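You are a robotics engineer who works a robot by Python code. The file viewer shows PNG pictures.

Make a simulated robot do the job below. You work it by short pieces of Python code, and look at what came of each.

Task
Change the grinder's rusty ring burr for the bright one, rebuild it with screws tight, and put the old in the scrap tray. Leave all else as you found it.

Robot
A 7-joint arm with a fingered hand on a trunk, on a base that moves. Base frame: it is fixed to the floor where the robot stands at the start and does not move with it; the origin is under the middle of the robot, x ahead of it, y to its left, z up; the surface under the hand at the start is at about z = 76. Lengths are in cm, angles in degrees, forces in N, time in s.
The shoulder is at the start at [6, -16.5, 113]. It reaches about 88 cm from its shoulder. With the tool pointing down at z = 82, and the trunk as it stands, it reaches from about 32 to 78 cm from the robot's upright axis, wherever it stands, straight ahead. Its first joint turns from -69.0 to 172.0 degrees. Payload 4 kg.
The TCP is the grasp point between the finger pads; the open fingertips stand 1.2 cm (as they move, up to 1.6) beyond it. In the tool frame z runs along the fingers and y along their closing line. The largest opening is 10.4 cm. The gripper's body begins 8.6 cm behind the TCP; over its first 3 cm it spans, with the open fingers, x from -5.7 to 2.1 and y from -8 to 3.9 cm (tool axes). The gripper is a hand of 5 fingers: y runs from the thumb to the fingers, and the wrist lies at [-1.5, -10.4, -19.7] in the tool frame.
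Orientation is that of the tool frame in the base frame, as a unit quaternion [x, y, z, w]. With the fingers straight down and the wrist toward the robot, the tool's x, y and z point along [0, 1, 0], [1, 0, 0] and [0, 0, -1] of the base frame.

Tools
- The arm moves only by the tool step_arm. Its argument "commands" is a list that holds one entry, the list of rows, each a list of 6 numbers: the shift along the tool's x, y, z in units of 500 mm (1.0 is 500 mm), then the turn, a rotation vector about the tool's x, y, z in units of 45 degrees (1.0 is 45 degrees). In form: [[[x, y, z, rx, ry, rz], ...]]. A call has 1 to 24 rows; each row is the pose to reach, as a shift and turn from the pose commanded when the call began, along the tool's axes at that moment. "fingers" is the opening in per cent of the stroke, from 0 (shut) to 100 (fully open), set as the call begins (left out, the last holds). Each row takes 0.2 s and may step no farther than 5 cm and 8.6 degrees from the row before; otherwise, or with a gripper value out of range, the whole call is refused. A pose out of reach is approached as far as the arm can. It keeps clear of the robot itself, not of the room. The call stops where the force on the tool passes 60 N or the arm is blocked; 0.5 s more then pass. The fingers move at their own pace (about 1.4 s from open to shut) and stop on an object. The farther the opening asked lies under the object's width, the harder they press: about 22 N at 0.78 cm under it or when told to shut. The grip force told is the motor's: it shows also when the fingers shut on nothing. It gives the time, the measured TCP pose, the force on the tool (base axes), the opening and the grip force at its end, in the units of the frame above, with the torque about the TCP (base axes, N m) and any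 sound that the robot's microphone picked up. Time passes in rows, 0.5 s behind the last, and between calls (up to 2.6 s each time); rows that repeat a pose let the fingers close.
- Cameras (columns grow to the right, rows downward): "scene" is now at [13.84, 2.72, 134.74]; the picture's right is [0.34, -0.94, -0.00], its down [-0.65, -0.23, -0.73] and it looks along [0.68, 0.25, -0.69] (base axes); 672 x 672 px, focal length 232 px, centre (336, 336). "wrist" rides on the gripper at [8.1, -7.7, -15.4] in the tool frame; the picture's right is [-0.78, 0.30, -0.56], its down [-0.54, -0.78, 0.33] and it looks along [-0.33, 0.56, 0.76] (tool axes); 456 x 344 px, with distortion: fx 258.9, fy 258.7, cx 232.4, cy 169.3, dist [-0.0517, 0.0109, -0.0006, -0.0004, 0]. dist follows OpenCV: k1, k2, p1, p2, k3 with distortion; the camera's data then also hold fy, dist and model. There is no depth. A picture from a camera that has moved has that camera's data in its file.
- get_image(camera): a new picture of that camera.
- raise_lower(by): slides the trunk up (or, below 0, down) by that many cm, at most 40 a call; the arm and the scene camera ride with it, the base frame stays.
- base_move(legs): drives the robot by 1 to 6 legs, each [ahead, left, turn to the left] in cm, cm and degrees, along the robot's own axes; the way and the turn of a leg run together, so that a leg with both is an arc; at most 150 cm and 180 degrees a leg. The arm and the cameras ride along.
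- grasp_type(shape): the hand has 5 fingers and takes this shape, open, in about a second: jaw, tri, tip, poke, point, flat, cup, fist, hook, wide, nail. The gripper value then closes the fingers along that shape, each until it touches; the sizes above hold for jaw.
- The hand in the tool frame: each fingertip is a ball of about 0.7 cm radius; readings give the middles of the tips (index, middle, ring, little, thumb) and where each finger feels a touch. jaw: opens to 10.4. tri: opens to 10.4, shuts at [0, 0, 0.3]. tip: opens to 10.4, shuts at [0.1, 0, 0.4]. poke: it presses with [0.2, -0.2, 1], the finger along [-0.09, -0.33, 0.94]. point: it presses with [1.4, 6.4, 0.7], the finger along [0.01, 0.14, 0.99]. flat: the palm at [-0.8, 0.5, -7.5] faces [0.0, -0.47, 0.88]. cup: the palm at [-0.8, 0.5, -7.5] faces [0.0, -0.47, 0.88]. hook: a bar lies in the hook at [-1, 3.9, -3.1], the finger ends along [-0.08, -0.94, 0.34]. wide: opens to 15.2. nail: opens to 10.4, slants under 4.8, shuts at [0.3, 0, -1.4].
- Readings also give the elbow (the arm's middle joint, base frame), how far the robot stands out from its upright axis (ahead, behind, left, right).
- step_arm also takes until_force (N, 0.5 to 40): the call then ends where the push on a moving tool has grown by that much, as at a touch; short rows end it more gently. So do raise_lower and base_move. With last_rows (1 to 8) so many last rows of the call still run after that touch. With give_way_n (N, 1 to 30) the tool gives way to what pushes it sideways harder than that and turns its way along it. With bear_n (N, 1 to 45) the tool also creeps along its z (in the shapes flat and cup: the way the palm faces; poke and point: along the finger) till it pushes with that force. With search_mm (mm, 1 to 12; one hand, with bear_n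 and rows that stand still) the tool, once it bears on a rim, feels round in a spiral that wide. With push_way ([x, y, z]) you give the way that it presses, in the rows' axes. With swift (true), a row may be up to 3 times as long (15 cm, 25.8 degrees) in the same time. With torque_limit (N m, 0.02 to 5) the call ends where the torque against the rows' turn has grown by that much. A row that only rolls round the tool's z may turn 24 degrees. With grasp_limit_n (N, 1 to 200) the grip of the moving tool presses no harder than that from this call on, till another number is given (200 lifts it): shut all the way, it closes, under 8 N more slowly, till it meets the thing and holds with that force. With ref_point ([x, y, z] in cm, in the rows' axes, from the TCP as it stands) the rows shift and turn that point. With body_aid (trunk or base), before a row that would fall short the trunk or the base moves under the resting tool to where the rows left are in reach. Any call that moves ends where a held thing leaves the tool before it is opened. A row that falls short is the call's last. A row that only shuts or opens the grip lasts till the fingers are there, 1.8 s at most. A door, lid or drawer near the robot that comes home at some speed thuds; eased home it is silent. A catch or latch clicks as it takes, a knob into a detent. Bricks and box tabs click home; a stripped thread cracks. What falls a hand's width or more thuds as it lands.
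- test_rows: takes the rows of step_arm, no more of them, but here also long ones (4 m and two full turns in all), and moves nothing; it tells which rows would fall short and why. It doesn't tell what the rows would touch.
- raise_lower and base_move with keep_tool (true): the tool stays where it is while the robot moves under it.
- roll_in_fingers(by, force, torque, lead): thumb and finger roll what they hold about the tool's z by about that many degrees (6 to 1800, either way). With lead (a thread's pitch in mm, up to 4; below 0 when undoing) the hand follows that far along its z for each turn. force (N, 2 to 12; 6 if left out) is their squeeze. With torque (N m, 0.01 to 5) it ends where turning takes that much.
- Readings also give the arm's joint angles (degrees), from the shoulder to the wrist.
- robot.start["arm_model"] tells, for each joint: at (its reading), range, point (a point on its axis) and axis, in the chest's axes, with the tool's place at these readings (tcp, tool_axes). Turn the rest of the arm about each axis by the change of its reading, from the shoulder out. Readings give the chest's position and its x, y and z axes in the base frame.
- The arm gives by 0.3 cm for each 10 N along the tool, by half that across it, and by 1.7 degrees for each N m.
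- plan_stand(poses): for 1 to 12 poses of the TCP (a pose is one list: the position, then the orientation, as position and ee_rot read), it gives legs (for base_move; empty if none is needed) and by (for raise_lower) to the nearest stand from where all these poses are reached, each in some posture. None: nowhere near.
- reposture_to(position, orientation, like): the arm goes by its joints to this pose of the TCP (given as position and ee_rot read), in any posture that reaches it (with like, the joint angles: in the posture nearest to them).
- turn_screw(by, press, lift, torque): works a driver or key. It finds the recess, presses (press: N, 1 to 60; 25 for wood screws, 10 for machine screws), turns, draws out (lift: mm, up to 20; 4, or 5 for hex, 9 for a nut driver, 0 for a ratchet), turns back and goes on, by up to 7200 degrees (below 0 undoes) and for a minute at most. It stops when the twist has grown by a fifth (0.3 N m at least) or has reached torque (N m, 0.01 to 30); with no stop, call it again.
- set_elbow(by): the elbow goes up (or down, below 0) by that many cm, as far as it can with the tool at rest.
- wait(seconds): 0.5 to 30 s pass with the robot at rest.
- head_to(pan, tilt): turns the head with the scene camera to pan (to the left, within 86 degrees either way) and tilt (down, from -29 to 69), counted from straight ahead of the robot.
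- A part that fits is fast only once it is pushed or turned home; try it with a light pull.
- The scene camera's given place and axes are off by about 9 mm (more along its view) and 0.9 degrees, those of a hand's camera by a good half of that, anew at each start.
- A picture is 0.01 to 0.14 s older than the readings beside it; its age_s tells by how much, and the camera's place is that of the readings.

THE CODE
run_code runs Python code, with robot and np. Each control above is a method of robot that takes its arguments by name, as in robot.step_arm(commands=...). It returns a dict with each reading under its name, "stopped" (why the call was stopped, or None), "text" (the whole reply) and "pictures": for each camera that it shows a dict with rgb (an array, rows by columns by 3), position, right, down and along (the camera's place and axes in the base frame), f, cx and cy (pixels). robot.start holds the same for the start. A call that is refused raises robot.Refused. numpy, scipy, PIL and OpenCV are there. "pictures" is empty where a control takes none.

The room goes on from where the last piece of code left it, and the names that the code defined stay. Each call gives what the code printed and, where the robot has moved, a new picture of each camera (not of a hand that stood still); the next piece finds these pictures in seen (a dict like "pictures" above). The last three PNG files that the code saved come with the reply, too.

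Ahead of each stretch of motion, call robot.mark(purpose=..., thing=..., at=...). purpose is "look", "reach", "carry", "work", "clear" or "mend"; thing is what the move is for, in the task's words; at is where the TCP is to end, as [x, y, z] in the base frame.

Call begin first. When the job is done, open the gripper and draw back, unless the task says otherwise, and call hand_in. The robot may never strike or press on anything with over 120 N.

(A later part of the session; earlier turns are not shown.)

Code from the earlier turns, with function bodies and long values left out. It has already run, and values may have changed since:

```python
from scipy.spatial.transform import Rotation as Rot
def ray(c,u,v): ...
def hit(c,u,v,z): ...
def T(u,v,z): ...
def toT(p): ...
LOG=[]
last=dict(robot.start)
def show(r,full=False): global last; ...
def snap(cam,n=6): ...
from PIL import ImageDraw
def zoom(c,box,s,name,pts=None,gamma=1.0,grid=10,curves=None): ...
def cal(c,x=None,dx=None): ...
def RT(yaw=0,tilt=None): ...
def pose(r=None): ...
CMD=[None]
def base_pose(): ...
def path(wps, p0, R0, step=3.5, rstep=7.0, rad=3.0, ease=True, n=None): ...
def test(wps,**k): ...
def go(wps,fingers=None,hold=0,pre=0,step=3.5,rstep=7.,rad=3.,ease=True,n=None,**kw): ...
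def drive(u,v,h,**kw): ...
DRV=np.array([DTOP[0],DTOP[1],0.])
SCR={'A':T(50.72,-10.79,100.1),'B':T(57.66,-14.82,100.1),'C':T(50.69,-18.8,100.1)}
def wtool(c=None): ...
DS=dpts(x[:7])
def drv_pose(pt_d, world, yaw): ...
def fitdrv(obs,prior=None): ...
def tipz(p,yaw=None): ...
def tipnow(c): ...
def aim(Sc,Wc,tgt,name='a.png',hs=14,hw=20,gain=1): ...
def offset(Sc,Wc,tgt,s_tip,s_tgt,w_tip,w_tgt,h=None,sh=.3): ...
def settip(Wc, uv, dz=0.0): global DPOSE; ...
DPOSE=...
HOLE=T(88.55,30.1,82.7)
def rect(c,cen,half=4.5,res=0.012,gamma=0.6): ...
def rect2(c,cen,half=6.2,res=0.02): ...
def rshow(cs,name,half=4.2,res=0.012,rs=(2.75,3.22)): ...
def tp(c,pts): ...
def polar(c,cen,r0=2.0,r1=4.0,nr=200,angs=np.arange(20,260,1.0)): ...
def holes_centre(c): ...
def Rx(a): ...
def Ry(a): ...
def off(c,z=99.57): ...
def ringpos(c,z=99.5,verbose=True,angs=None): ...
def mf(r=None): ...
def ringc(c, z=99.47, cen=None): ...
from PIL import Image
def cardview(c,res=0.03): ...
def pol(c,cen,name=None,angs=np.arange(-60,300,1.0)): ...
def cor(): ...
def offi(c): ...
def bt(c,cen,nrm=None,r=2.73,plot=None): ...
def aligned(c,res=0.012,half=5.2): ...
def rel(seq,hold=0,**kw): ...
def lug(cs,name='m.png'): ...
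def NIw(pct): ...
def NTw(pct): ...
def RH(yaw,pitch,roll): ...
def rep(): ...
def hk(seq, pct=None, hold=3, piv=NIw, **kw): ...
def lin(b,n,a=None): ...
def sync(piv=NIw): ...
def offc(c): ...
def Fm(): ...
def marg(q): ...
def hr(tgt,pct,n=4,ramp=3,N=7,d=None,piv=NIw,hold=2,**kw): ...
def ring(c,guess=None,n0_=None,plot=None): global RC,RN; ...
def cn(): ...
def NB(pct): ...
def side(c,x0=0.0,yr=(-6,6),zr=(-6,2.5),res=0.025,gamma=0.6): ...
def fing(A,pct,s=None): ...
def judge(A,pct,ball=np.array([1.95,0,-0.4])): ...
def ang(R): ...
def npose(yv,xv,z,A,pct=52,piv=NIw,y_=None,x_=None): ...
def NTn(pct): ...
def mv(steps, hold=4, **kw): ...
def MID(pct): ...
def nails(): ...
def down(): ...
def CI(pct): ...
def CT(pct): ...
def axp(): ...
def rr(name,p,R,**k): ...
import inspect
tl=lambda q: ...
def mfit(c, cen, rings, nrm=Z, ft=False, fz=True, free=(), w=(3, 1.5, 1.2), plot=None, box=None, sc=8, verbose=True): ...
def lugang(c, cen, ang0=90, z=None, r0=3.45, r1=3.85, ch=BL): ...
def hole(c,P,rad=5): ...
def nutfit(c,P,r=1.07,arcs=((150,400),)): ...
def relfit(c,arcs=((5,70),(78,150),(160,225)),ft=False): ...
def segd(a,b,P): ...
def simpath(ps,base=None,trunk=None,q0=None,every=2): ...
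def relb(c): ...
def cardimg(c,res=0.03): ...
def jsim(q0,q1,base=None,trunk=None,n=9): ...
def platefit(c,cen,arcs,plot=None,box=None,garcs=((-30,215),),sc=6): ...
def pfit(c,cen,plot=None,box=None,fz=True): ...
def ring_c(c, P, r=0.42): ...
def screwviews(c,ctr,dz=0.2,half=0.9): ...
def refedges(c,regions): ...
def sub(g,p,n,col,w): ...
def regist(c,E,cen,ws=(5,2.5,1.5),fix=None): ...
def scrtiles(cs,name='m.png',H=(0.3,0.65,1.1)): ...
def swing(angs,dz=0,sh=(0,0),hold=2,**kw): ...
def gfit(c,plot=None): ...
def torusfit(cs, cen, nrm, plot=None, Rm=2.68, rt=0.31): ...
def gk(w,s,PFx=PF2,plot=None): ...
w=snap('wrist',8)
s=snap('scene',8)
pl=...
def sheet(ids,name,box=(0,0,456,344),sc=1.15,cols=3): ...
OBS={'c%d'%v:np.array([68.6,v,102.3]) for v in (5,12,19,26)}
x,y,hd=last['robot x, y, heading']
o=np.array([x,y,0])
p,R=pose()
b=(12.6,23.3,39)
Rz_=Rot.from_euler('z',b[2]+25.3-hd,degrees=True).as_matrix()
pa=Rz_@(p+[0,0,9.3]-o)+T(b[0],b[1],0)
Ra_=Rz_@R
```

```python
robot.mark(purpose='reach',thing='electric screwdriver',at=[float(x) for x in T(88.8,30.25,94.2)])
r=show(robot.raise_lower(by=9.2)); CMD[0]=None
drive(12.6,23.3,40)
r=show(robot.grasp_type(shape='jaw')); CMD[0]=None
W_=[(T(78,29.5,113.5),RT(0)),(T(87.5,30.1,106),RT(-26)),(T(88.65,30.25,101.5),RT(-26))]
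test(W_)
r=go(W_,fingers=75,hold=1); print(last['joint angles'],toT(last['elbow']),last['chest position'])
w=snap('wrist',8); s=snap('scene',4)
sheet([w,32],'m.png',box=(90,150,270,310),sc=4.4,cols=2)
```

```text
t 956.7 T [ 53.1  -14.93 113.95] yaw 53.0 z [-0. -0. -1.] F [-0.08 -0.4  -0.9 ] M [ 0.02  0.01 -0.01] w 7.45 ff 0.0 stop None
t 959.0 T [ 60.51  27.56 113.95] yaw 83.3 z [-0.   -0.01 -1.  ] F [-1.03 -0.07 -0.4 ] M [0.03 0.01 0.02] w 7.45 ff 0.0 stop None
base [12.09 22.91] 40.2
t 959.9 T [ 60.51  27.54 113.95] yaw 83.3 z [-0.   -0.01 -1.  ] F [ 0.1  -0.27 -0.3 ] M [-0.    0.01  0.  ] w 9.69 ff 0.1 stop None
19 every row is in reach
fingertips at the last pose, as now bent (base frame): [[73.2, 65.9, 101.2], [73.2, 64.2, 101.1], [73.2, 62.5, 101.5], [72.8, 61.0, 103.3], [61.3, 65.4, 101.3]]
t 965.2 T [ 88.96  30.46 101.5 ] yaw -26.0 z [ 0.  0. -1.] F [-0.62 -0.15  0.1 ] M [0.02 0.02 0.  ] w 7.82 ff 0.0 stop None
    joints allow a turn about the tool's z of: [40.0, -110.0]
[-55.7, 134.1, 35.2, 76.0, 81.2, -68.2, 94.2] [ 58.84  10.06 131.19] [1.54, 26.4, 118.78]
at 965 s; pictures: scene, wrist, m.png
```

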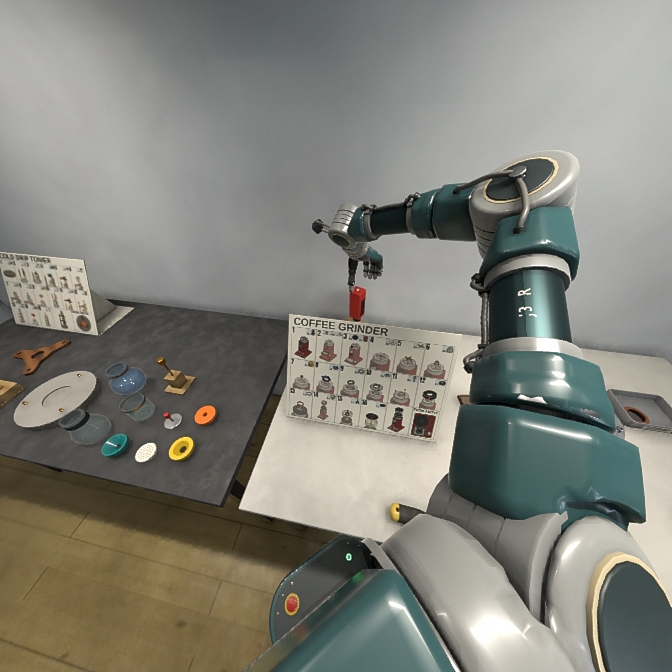

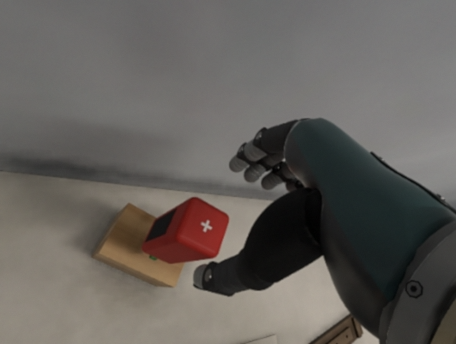

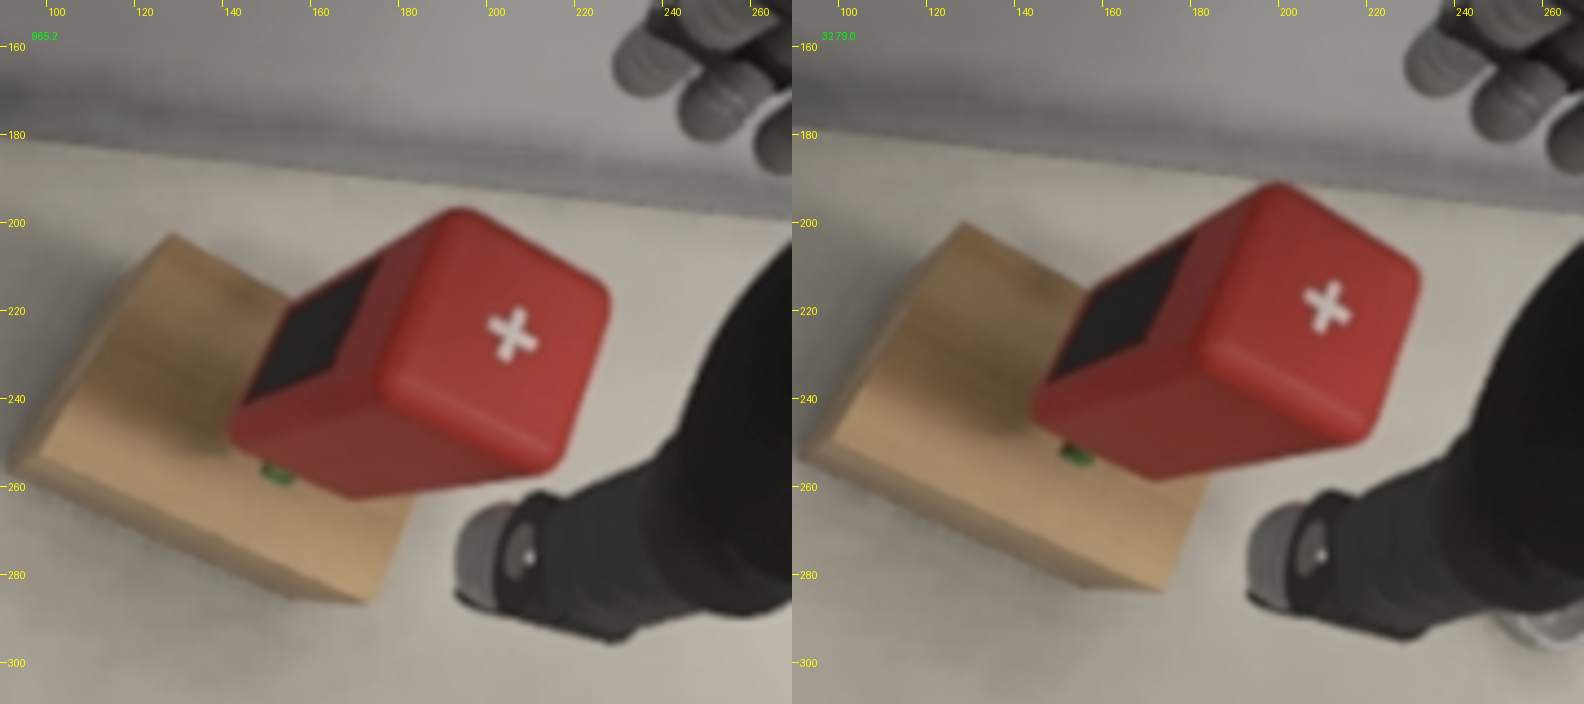

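```python
def dtop(c,cross,c1,c2):
    cc=wtool(c); f=lambda uv:(lambda d:cc['position']+d*((c['tcp'][2]-98.5)-cc['position'][2])/d[2])(ray(cc,*uv))
    a=f(cross); e=f(c2)-f(c1); print('cross in tool',a.round(2),'edge turn %.1f'%np.degrees(np.arctan2(-e[1],-e[0])),'world',toT(c['tcp']+c['R']@a)); return a
a1=dtop(w,(205.9,225.4),(199,198.2),(225,212.8)); a0=dtop(LOG[32],(211.1,219.2),(203.5,191.8),(229.5,207))
for c,uv in ((w,[(128.5,202.6),(174,286.5)]),(LOG[32],[(128.6,200.3),(174.5,283.8)])): print([toT(hit(cal(c),*q,82.7)) for q in uv], toT(c['position']-c['R']@np.array([8.1,-7.7,-15.45])))
print(toT(base_pose()[0]))
```

```text
cross in tool [ 0.05 -0.44  3.  ] edge turn -1.8 world [88.6 30.7 98.5]
cross in tool [-0.18  0.26  2.98] edge turn -1.5 world [88.74 30.02 98.5 ]
[array([94.15, 33.3 , 82.7 ]), array([83.32, 27.04, 82.7 ])] [ 89.07  30.35 101.4 ]
[array([93.93, 33.36, 82.7 ]), array([83.08, 26.97, 82.7 ])] [ 88.58  30.43 101.52]
[ 88.65  30.25 101.5 ]
at 965 s; pictures: none, as the robot has not moved
```

```python
pg=T(88.28,30.66,94.25)
r=go([(T(88.3,30.6,99),RT(-26)),(pg,RT(-26))],n=7,rad=1,fingers=60,hold=1)
if not r['stopped']:
    r=go([],hold=7,fingers=0,grasp_limit_n=200); print(Fm(),last['fingertips'])
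w=snap('wrist',8); sheet([w,33],'m.png',box=(140,140,310,290),sc=4.6,cols=2); print(last['joint angles'])
```

```text
t 967.8 T [88.3  30.71 94.37] yaw -26.1 z [ 0.  0. -1.] F [-0.3  -0.63  0.4 ] M [-0.01  0.02  0.  ] w 6.25 ff 0.0 stop None
    joints allow a turn about the tool's z of: [20.0, -70.0]
t 970.3 T [88.21 30.74 94.26] yaw -26.1 z [ 0. -0. -1.] F [ 0.15 -0.62 -0.2 ] M [-0.02 -0.05  0.01] w 3.74 ff 15.6 stop None
    mean force: [0.29, -0.03, 0.16]
    touch: [[0.56, 2.33, 0.42], [-1.14, 2.36, 0.39], -, -, [0.05, -1.93, 0.24]]
    joints allow a turn about the tool's z of: [20.0, -70.0]
[-0.15 -0.25  0.16] [[0.63, 2.66, 0.38], [-1.12, 2.74, 0.41], [-2.77, 2.22, 0.09], [-4.31, 2.35, -1.18], [-0.02, -2.43, 0.24]]
[-62.9, 135.1, 33.8, 76.9, 77.7, -62.6, 101.7]
at 970 s; pictures: scene, wrist, m.png
```

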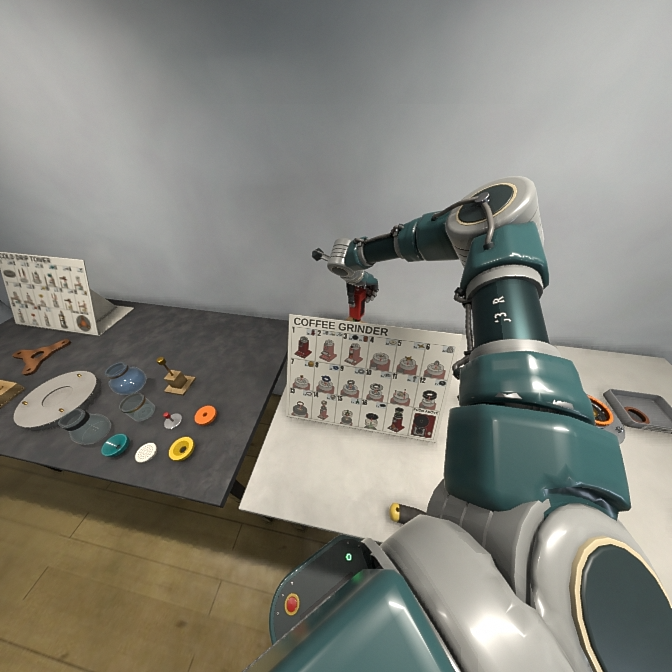

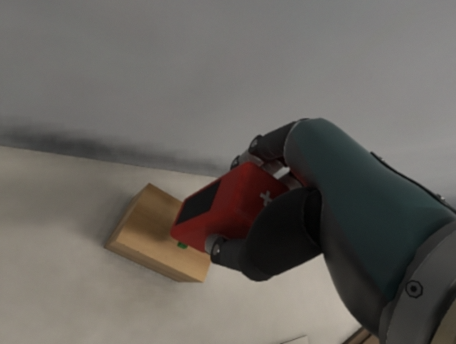

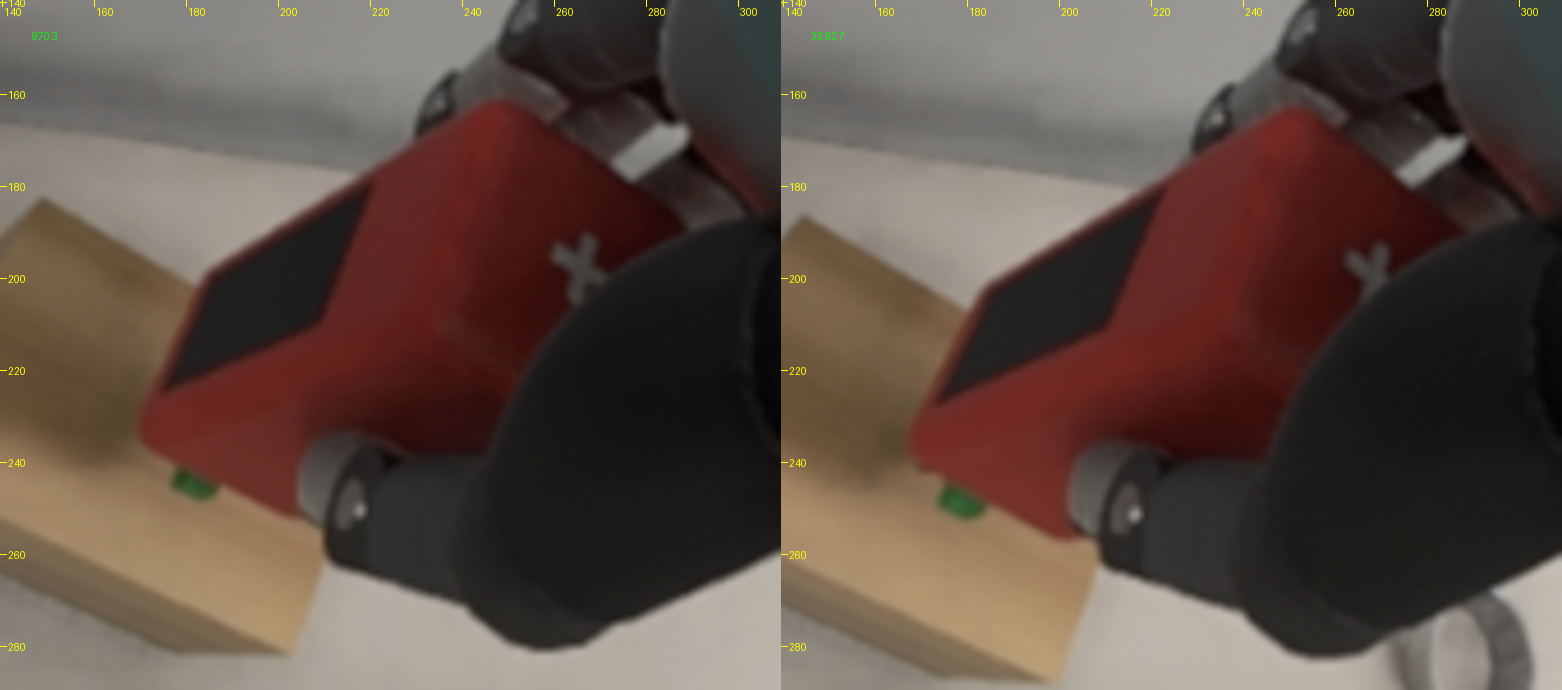

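```python
p,R=base_pose()
robot.mark(purpose='carry',thing='electric screwdriver to the first screw',at=[float(x) for x in T(50.7,-10.8,118.7)])
r=go([(p+[0,0,9],R)],pre=2,step=2.2,hold=2); print(Fm(),last['fingertips'])
w=snap('wrist',8); s=snap('scene',6); zoom(w,(135,150,295,270),7,'w.png',gamma=0.6)
```

```text
t 972.6 T [ 88.43  30.68 103.13] yaw -26.1 z [ 0.  0. -1.] F [ 0.29 -0.8  -3.2 ] M [ 0.    0.01 -0.03] w 3.44 ff 22.0 stop None
    mean force: [0.17, -0.04, -3.05]
    touch: [[0.65, 2.31, 0.41], [-1.06, 2.28, 0.37], -, -, [-0.02, -1.88, 0.3]]
    joints allow a turn about the tool's z of: [40.0, -120.0]
[-0.11 -0.14 -3.05] [[0.63, 2.66, 0.38], [-1.12, 2.74, 0.41], [-2.77, 2.22, 0.09], [-4.31, 2.35, -1.18], [-0.02, -2.43, 0.24]]
at 973 s; pictures: scene, wrist, w.png
```

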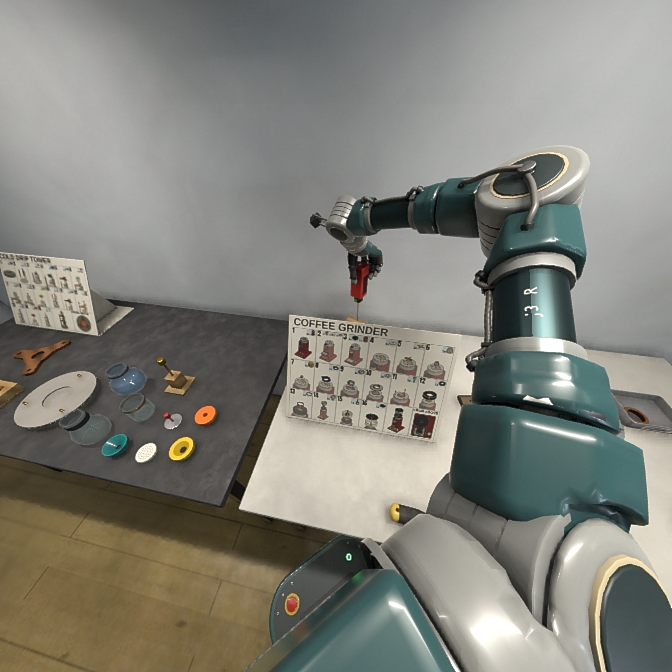

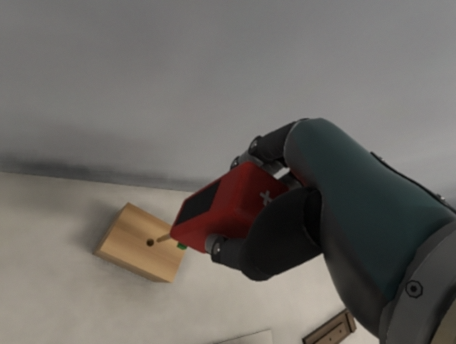

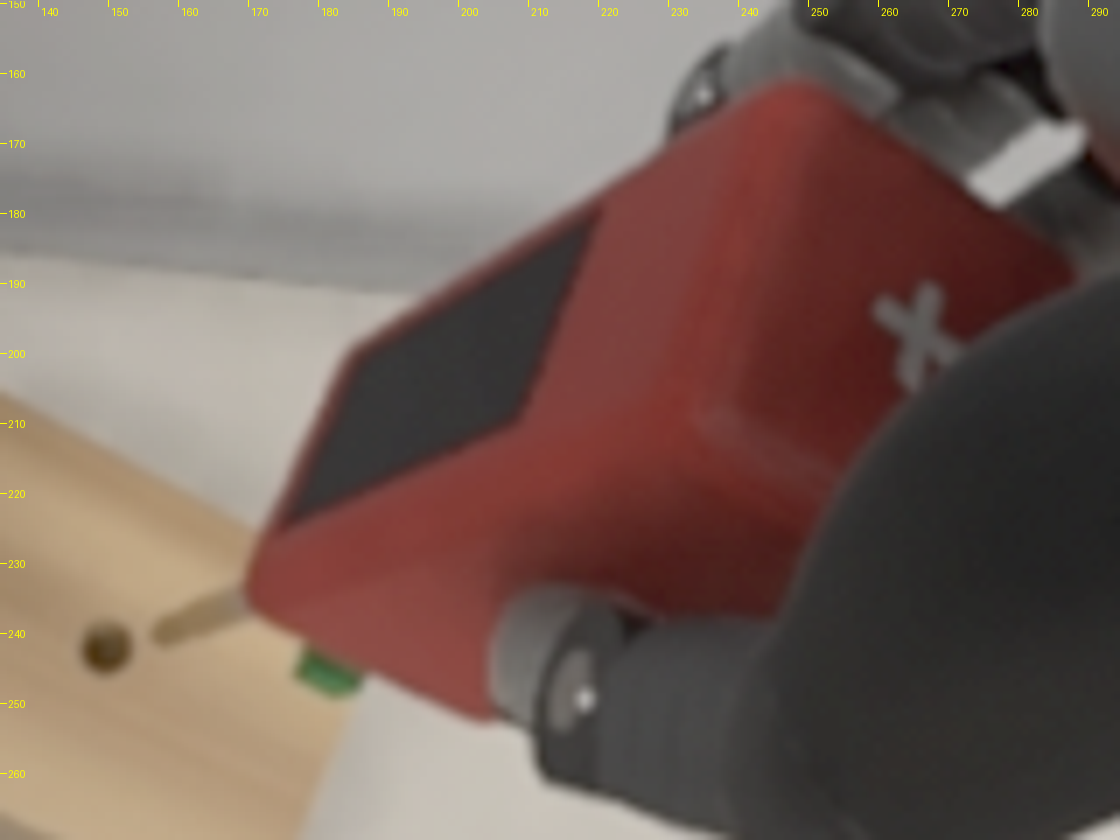

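```python
DP0=(np.array([-0.28,0.35,-4.1]),Rot.from_rotvec(np.radians([1.66,-0.35,0.57])).as_matrix())
OBD={'p1':(221,178),'p2':(208.8,209.7),'p3':(174.5,225.5),'p4':(185,200.8),'x':(266,197.5),'t':(156.5,240.7)}
DPOSE=fitdrv([(w,OBD,0.6)],prior=DP0); WD0=w; DPOSE0=DPOSE; DGRIP=pose()
p,R=base_pose()
W_=[(T(86,30.4,120),RT(-18)),(T(78,30.2,125.5),RT(0)),(T(56.5,29.4,124.5),RT(40))]
test(W_)
ps=path(W_,p,R); print([toT(a+b@[0,0,18]).round(0).tolist() for a,b in ps])
```

```text
driver top [-0.02  0.3  -4.21] rot [-0.03 -1.37  0.2 ] tip [-0.55  0.31 17.86] rms 0.82
16 every row is in reach
fingertips at the last pose, as now bent (base frame): [[39.1, 53.5, 124.0], [40.7, 52.9, 124.0], [42.0, 51.6, 124.3], [43.3, 51.1, 125.6], [37.5, 48.6, 124.1]]
[[88.0, 31.0, 87.0], [88.0, 31.0, 90.0], [87.0, 31.0, 93.0], [87.0, 30.0, 96.0], [86.0, 30.0, 100.0], [85.0, 30.0, 102.0], [82.0, 30.0, 104.0], [80.0, 30.0, 106.0], [77.0, 30.0, 107.0], [73.0, 30.0, 107.0], [70.0, 30.0, 107.0], [67.0, 30.0, 107.0], [63.0, 30.0, 107.0], [60.0, 30.0, 107.0], [58.0, 29.0, 107.0], [56.0, 29.0, 106.0]]
at 973 s; pictures: scene, wrist
```

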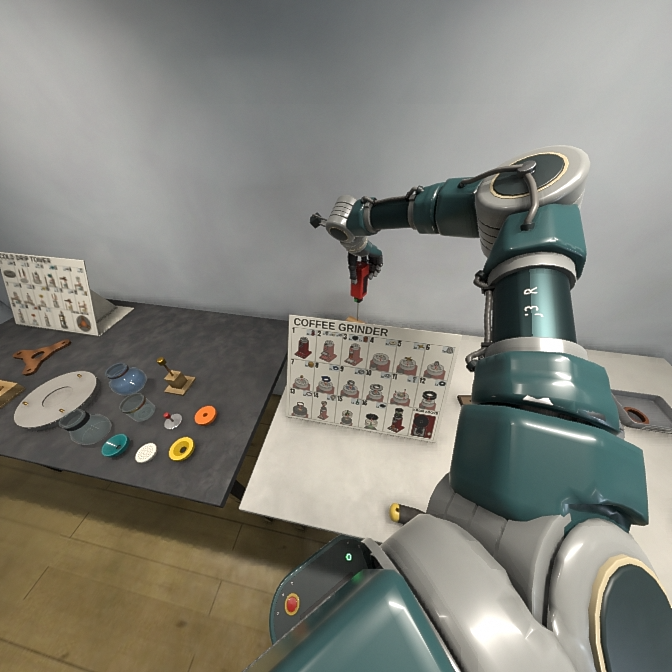

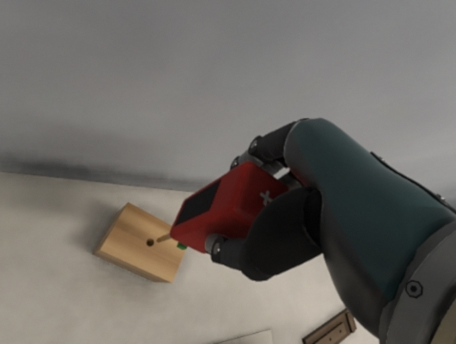

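```python
W_[-1]=(T(56.5,29.4,124.5),RT(46))
r=go(W_)
drive(9.2,6,10)
SA=T(50.78,-10.8,100.45); YW=17
pA,RA=tipz(SA+[0,0,1.3],17)
r=go([(pA+[0,0,2],RA),(pA,RA)],rad=1,hold=2); print(last['joint angles'],last['chest position'])
w=snap('wrist',8); s=snap('scene',10); aim(s,w,SA)
zoom(w,(130,150,295,310),6,'w.png',gamma=0.7)
```

```text
t 976.5 T [ 56.58  29.41 124.46] yaw 45.8 z [ 0.01  0.   -1.  ] F [ 0.18  0.14 -3.2 ] M [ 0.01  0.   -0.02] w 3.42 ff 22.3 stop None
    touch: [[0.59, 2.28, 0.43], [-1.1, 2.29, 0.36], -, -, [-0.02, -1.87, 0.33]]
    joints allow a turn about the tool's z of: [110.0, -160.0]
t 978.2 T [ 49.95 -11.09 124.42] yaw 15.2 z [ 0.01  0.   -1.  ] F [ 0.47 -1.11 -3.5 ] M [ 0.03 -0.    0.01] w 3.42 ff 22.1 stop None
    touch: [[0.57, 2.28, 0.45], [-1.09, 2.28, 0.38], -, -, [0.01, -1.94, 0.32]]
base [8.9 6.1] 9.5
t 979.5 T [ 50.72 -10.77 119.6 ] yaw 17.2 z [-0.01  0.02 -1.  ] F [-0.28  0.58 -2.8 ] M [-0.01  0.    0.02] w 3.42 ff 21.4 stop None
    mean force: [0.24, 0.25, -3.53]
    touch: [[0.58, 2.34, 0.38], [-1.01, 2.31, 0.4], -, -, [0.05, -1.87, 0.29]]
    joints allow a turn about the tool's z of: [140.0, -190.0]
[-9.8, 103.3, 49.2, 129.3, 102.0, -81.7, 43.0] [5.82, 9.13, 118.71]
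tip [ 51.01 -10.79 101.73] target [ 50.78 -10.8  100.45]
[[345.7, 359.0], [346.0, 363.5]]
[[156.3, 240.7], [151.6, 243.6]]
at 980 s; pictures: scene, wrist, a.png, w.png
```

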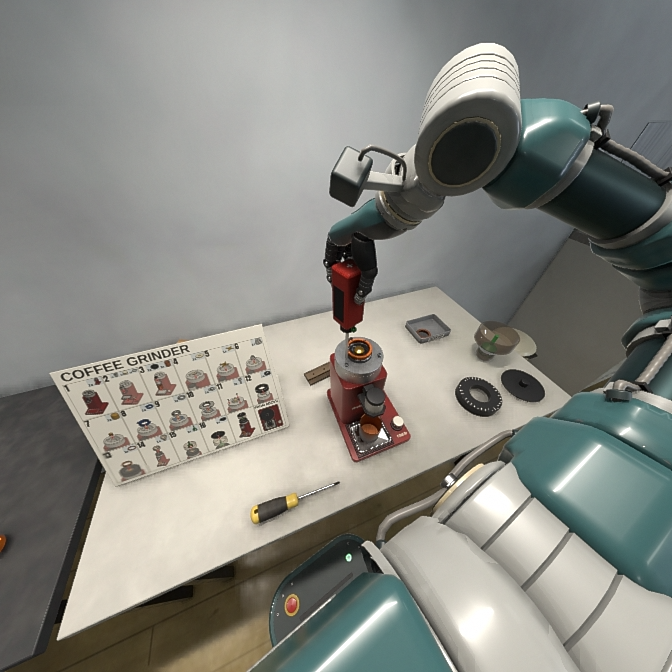

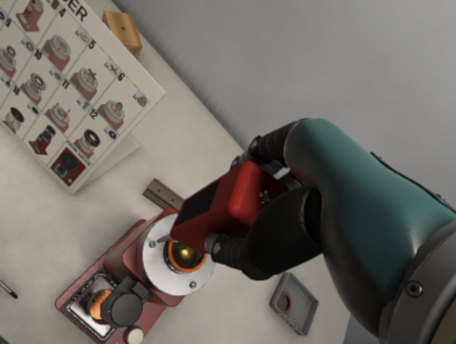

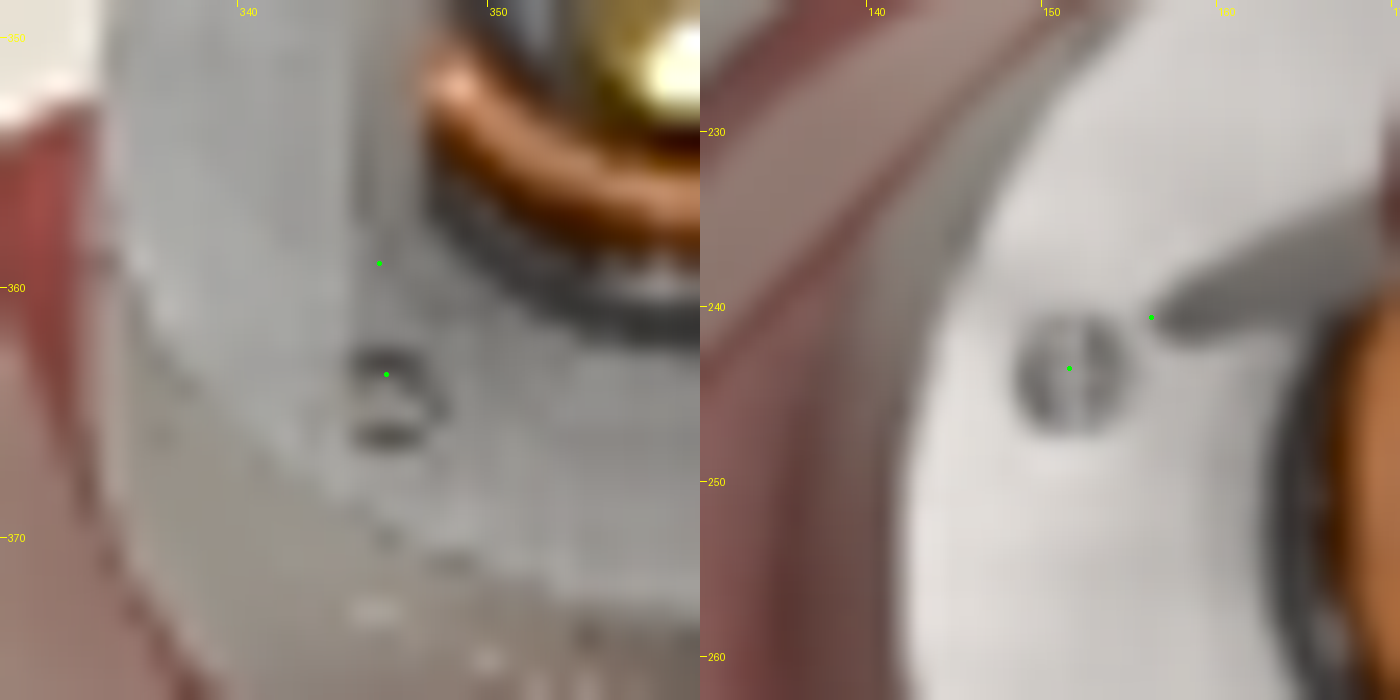

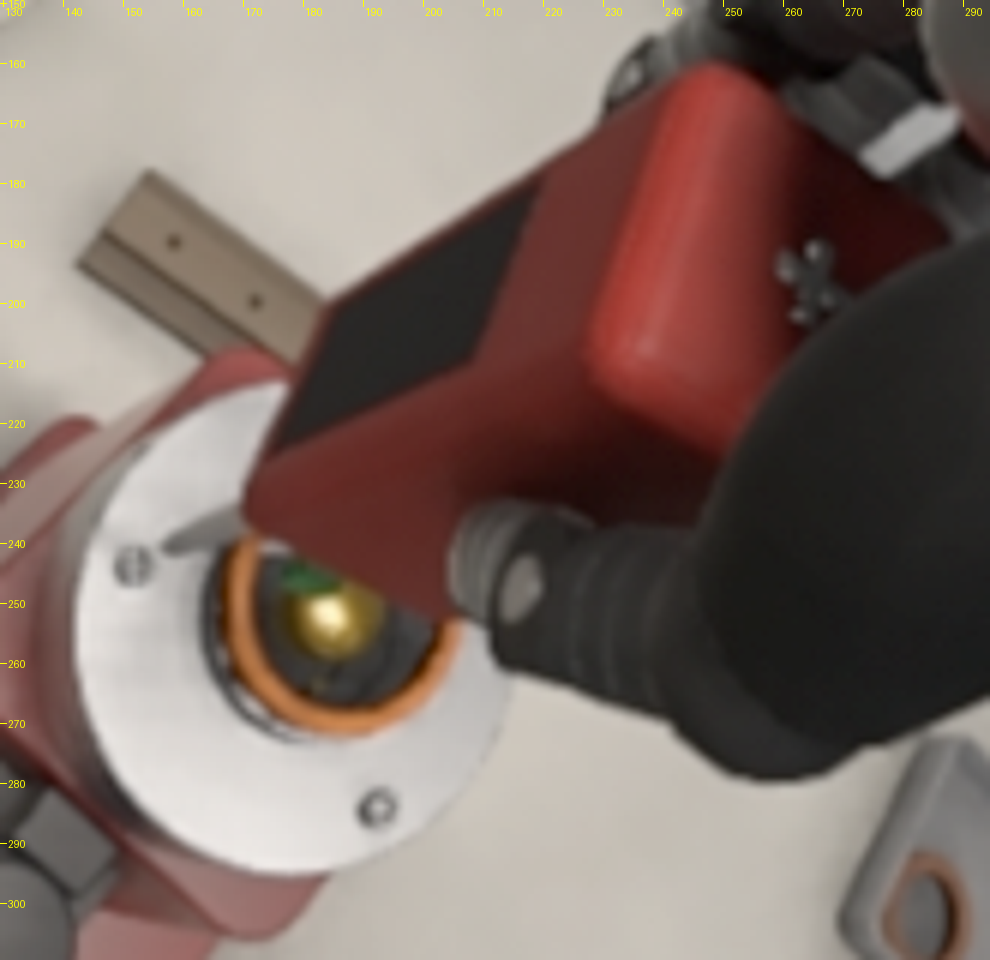

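```python
def enh(c,u,v,h,name,lo=2,hi=98,size=760):
    x0,y0=int(u)-h,int(v)-h; A=np.array(Image.fromarray(c['rgb']).crop((x0,y0,x0+2*h,y0+2*h))).astype(float); a,b=np.percentile(A,lo),np.percentile(A,hi)
    d=dict(c); img=c['rgb'].astype(float); d['rgb']=((img-a)/(b-a)*255).clip(0,255).astype(np.uint8); zoom(d,(x0,y0,x0+2*h,y0+2*h),size/(2*h),name,grid=5 if h<16 else 10)
s2=snap('scene',25); enh(s2,345.5,359,9,'s.png',25,98)
for h_ in (1.0,1.3): offset(s,w,SA,None,None,(156.7,241.3),(152.1,243.7),h=h_,sh=0.01)
pl,_,_=mfit(w,T(53.15,-14.88,99.82),[[5.62,0,[(95,215)],-1,None],[5.62,0,[(225,275)],0,None],[2.86,0,[(130,200)],1,None]],w=(3,1.5,1.2),fz=False)
print(toT(hit(cal(w),152.1,243.7,100.47)-pl), toT(hit(cal(w),192.6,283.8,100.47)-pl))
for i in (41,71,75):
    c=LOG[i]; print(i,toT(c['tcp']),ang(c['R']).round(1))
sheet([71,75,w],'m.png',box=(140,225,180,265),sc=12)
```

```text
tip - target [ 0.36 -0.09  1.  ] res [0. 0. 0.]
tip - target [ 0.27 -0.05  1.3 ] res [-0. -0.  0.]
centre [ 53.04 -14.96  99.82] tilt [-0. -0.] rings [(5.62, 0.0), (5.62, 0.0), (2.86, 0.0)] n [40, 11, 23] res 0.10
[-2.24  4.11  0.65] [-2.35 -3.8   0.65]
41 [ 50.52 -10.42 118.09] [10.  -1.4  0.2]
71 [ 50.58 -10.45 118.6 ] [17.4 -1.5 -1.1]
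75 [ 50.39 -11.12 118.46] [17.3 -3.3 -3.2]
at 980 s; pictures: s.png, m.png
```

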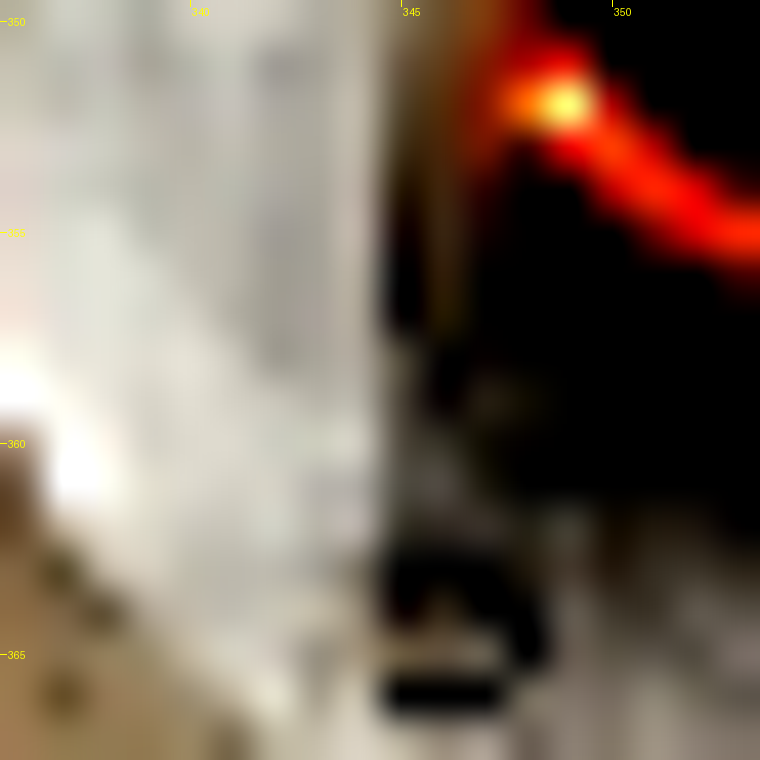

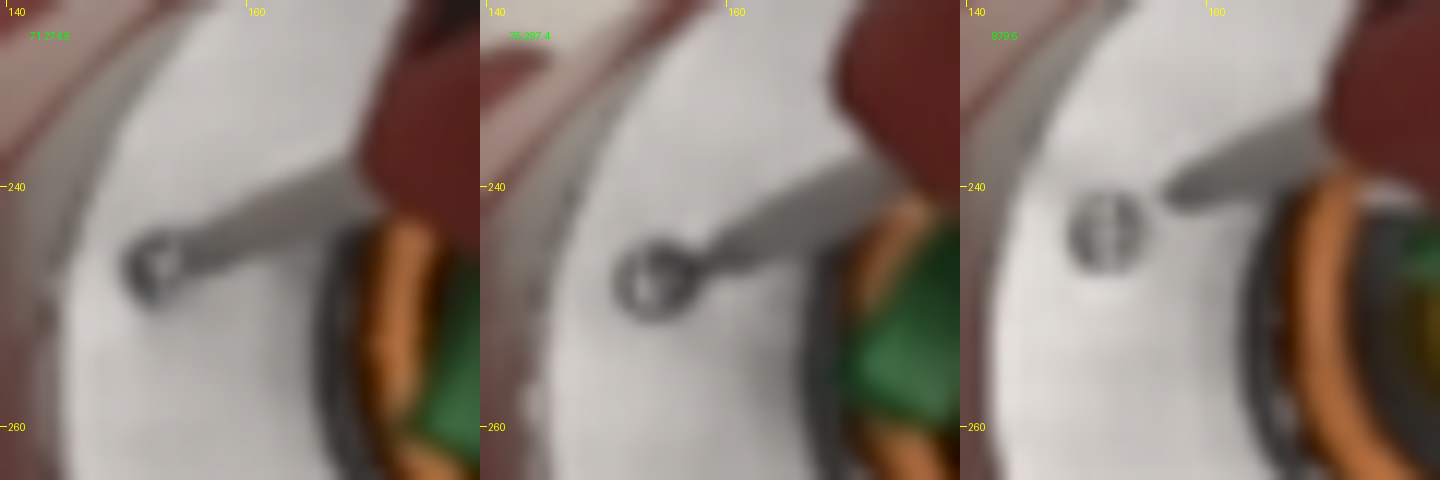

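```python
p0,R0=base_pose()
r=go([(p0+T(-0.26,0.04,-0.7),R0)],n=3,ease=False,hold=2)
w=snap('wrist',10); s=snap('scene',16); aim(s,w,SA,hs=9,hw=14)
```

```text
t 981.4 T [ 50.58 -10.63 118.86] yaw 17.2 z [-0.01  0.02 -1.  ] F [ 0.44  0.23 -3.4 ] M [0.04 0.03 0.02] w 3.49 ff 22.3 stop None
    mean force: [0.17, 0.16, -3.3]
    touch: [[0.6, 2.33, 0.42], [-1.09, 2.27, 0.34], -, -, [0.0, -1.8, 0.31]]
    joints allow a turn about the tool's z of: [140.0, -200.0]
tip [ 50.86 -10.7  100.99] target [ 50.78 -10.8  100.45]
[[345.5, 361.8], [345.9, 363.5]]
[[156.3, 240.7], [155.4, 243.0]]
at 981 s; pictures: scene, wrist, a.png
```

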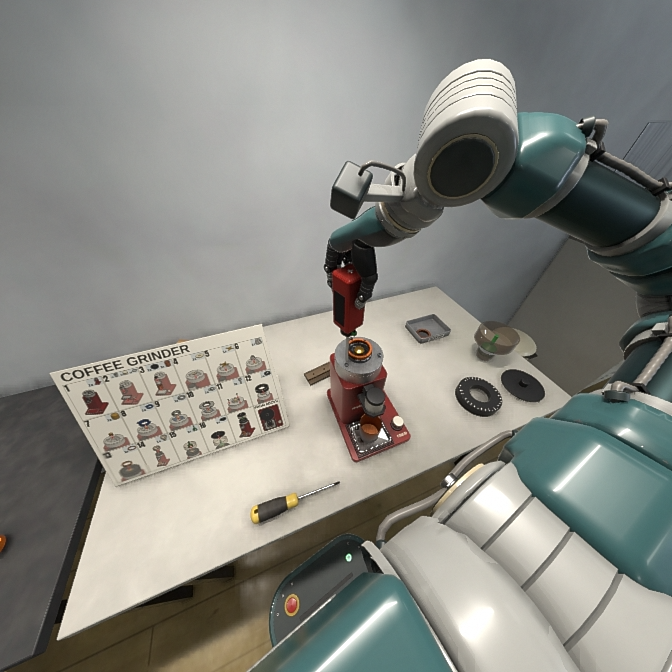

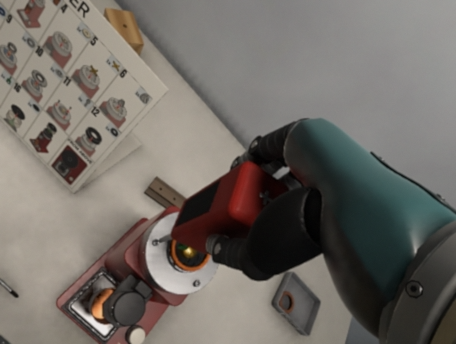

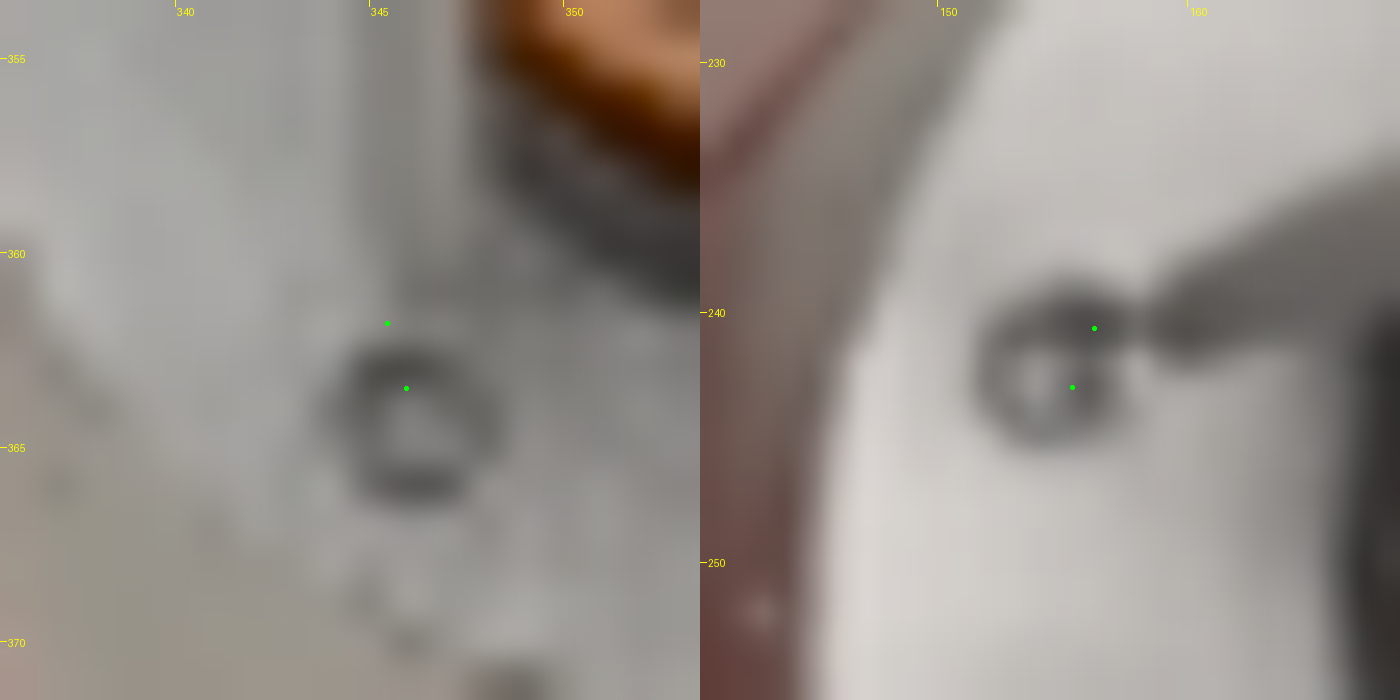

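```python
wp=[c for c in LOG if c['cam']=='wrist'][-2]
sheet([wp,w],'m.png',box=(145,155,295,265),sc=5.3,cols=2)
offset(s,w,SA,(345.75,361.4),(346.05,363.9),(158.3,240.6),(155.0,242.0),h=0.6,sh=0.3)
offset(s,w,SA,None,None,(158.3,240.6),(155.0,242.0),h=0.6,sh=0.01)
print(last['fingertips'],wp['tips'])
```

```text
tip - target [ 0.27 -0.09  0.54] res [ 0.7 -0.2 -0.3 -0.4 -0.2]
tip - target [ 0.25 -0.11  0.6 ] res [-0. -0. -0.]
[[0.63, 2.66, 0.38], [-0.92, 2.78, 0.45], [-2.77, 2.22, 0.09], [-4.31, 2.35, -1.18], [-0.05, -2.36, 0.31]] [[0.63, 2.66, 0.38], [-1.12, 2.74, 0.41], [-2.77, 2.22, 0.09], [-4.31, 2.35, -1.18], [-0.02, -2.43, 0.24]]
at 981 s; pictures: m.png
```

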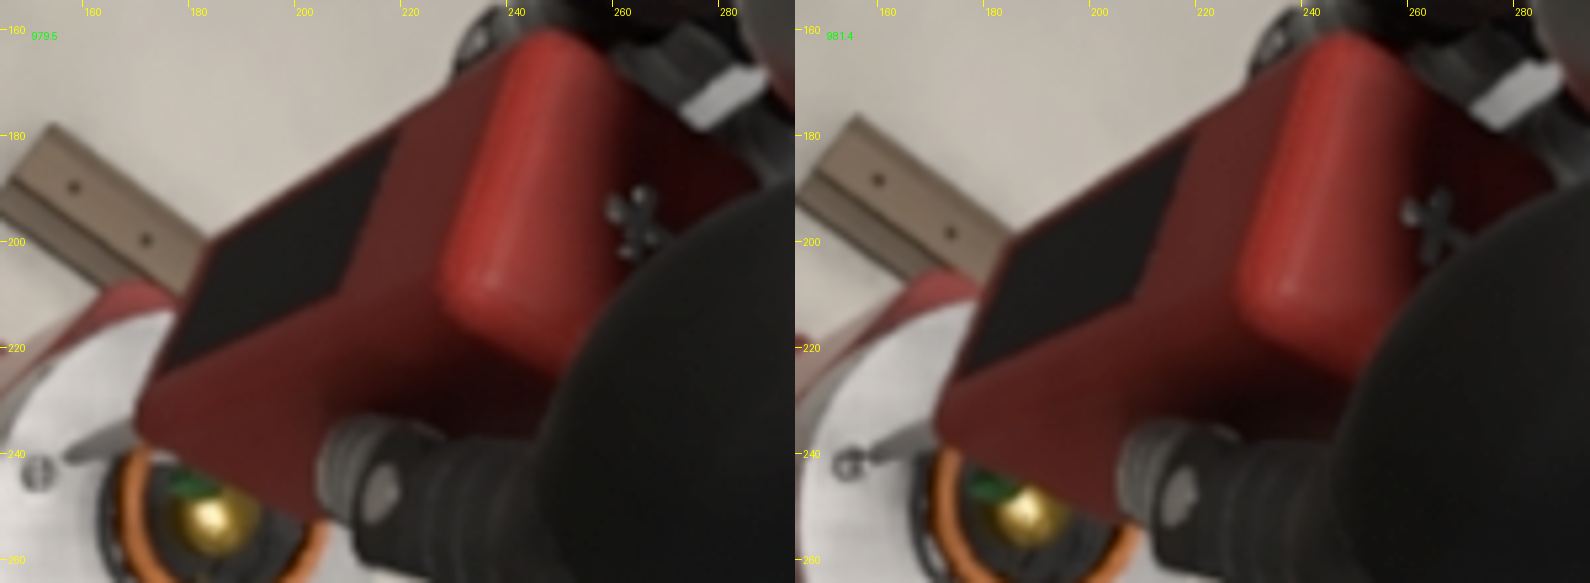

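```python
import inspect
w=snap('wrist',6); s=snap('scene',6)
settip(w,(158.3,240.6))
aim(s,w,SA)
print(toT(SA), toT(np.array(last['position'])), YW)
Image.fromarray(w['rgb']).resize((912,688),Image.BICUBIC).save('w.png')
Image.fromarray(s['rgb']).resize((1008,1008),Image.BICUBIC).save('s.png')
```

```text
tip in hand [-0.79  0.43 17.86]
tip [ 51.04 -10.89 100.99] target [ 50.78 -10.8  100.45]
[[345.9, 360.9], [345.9, 363.5]]
[[158.3, 240.6], [155.4, 243.0]]
[ 50.78 -10.8  100.45] [ 50.58 -10.63 118.86] 17
at 981 s; pictures: a.png, w.png, s.png
```

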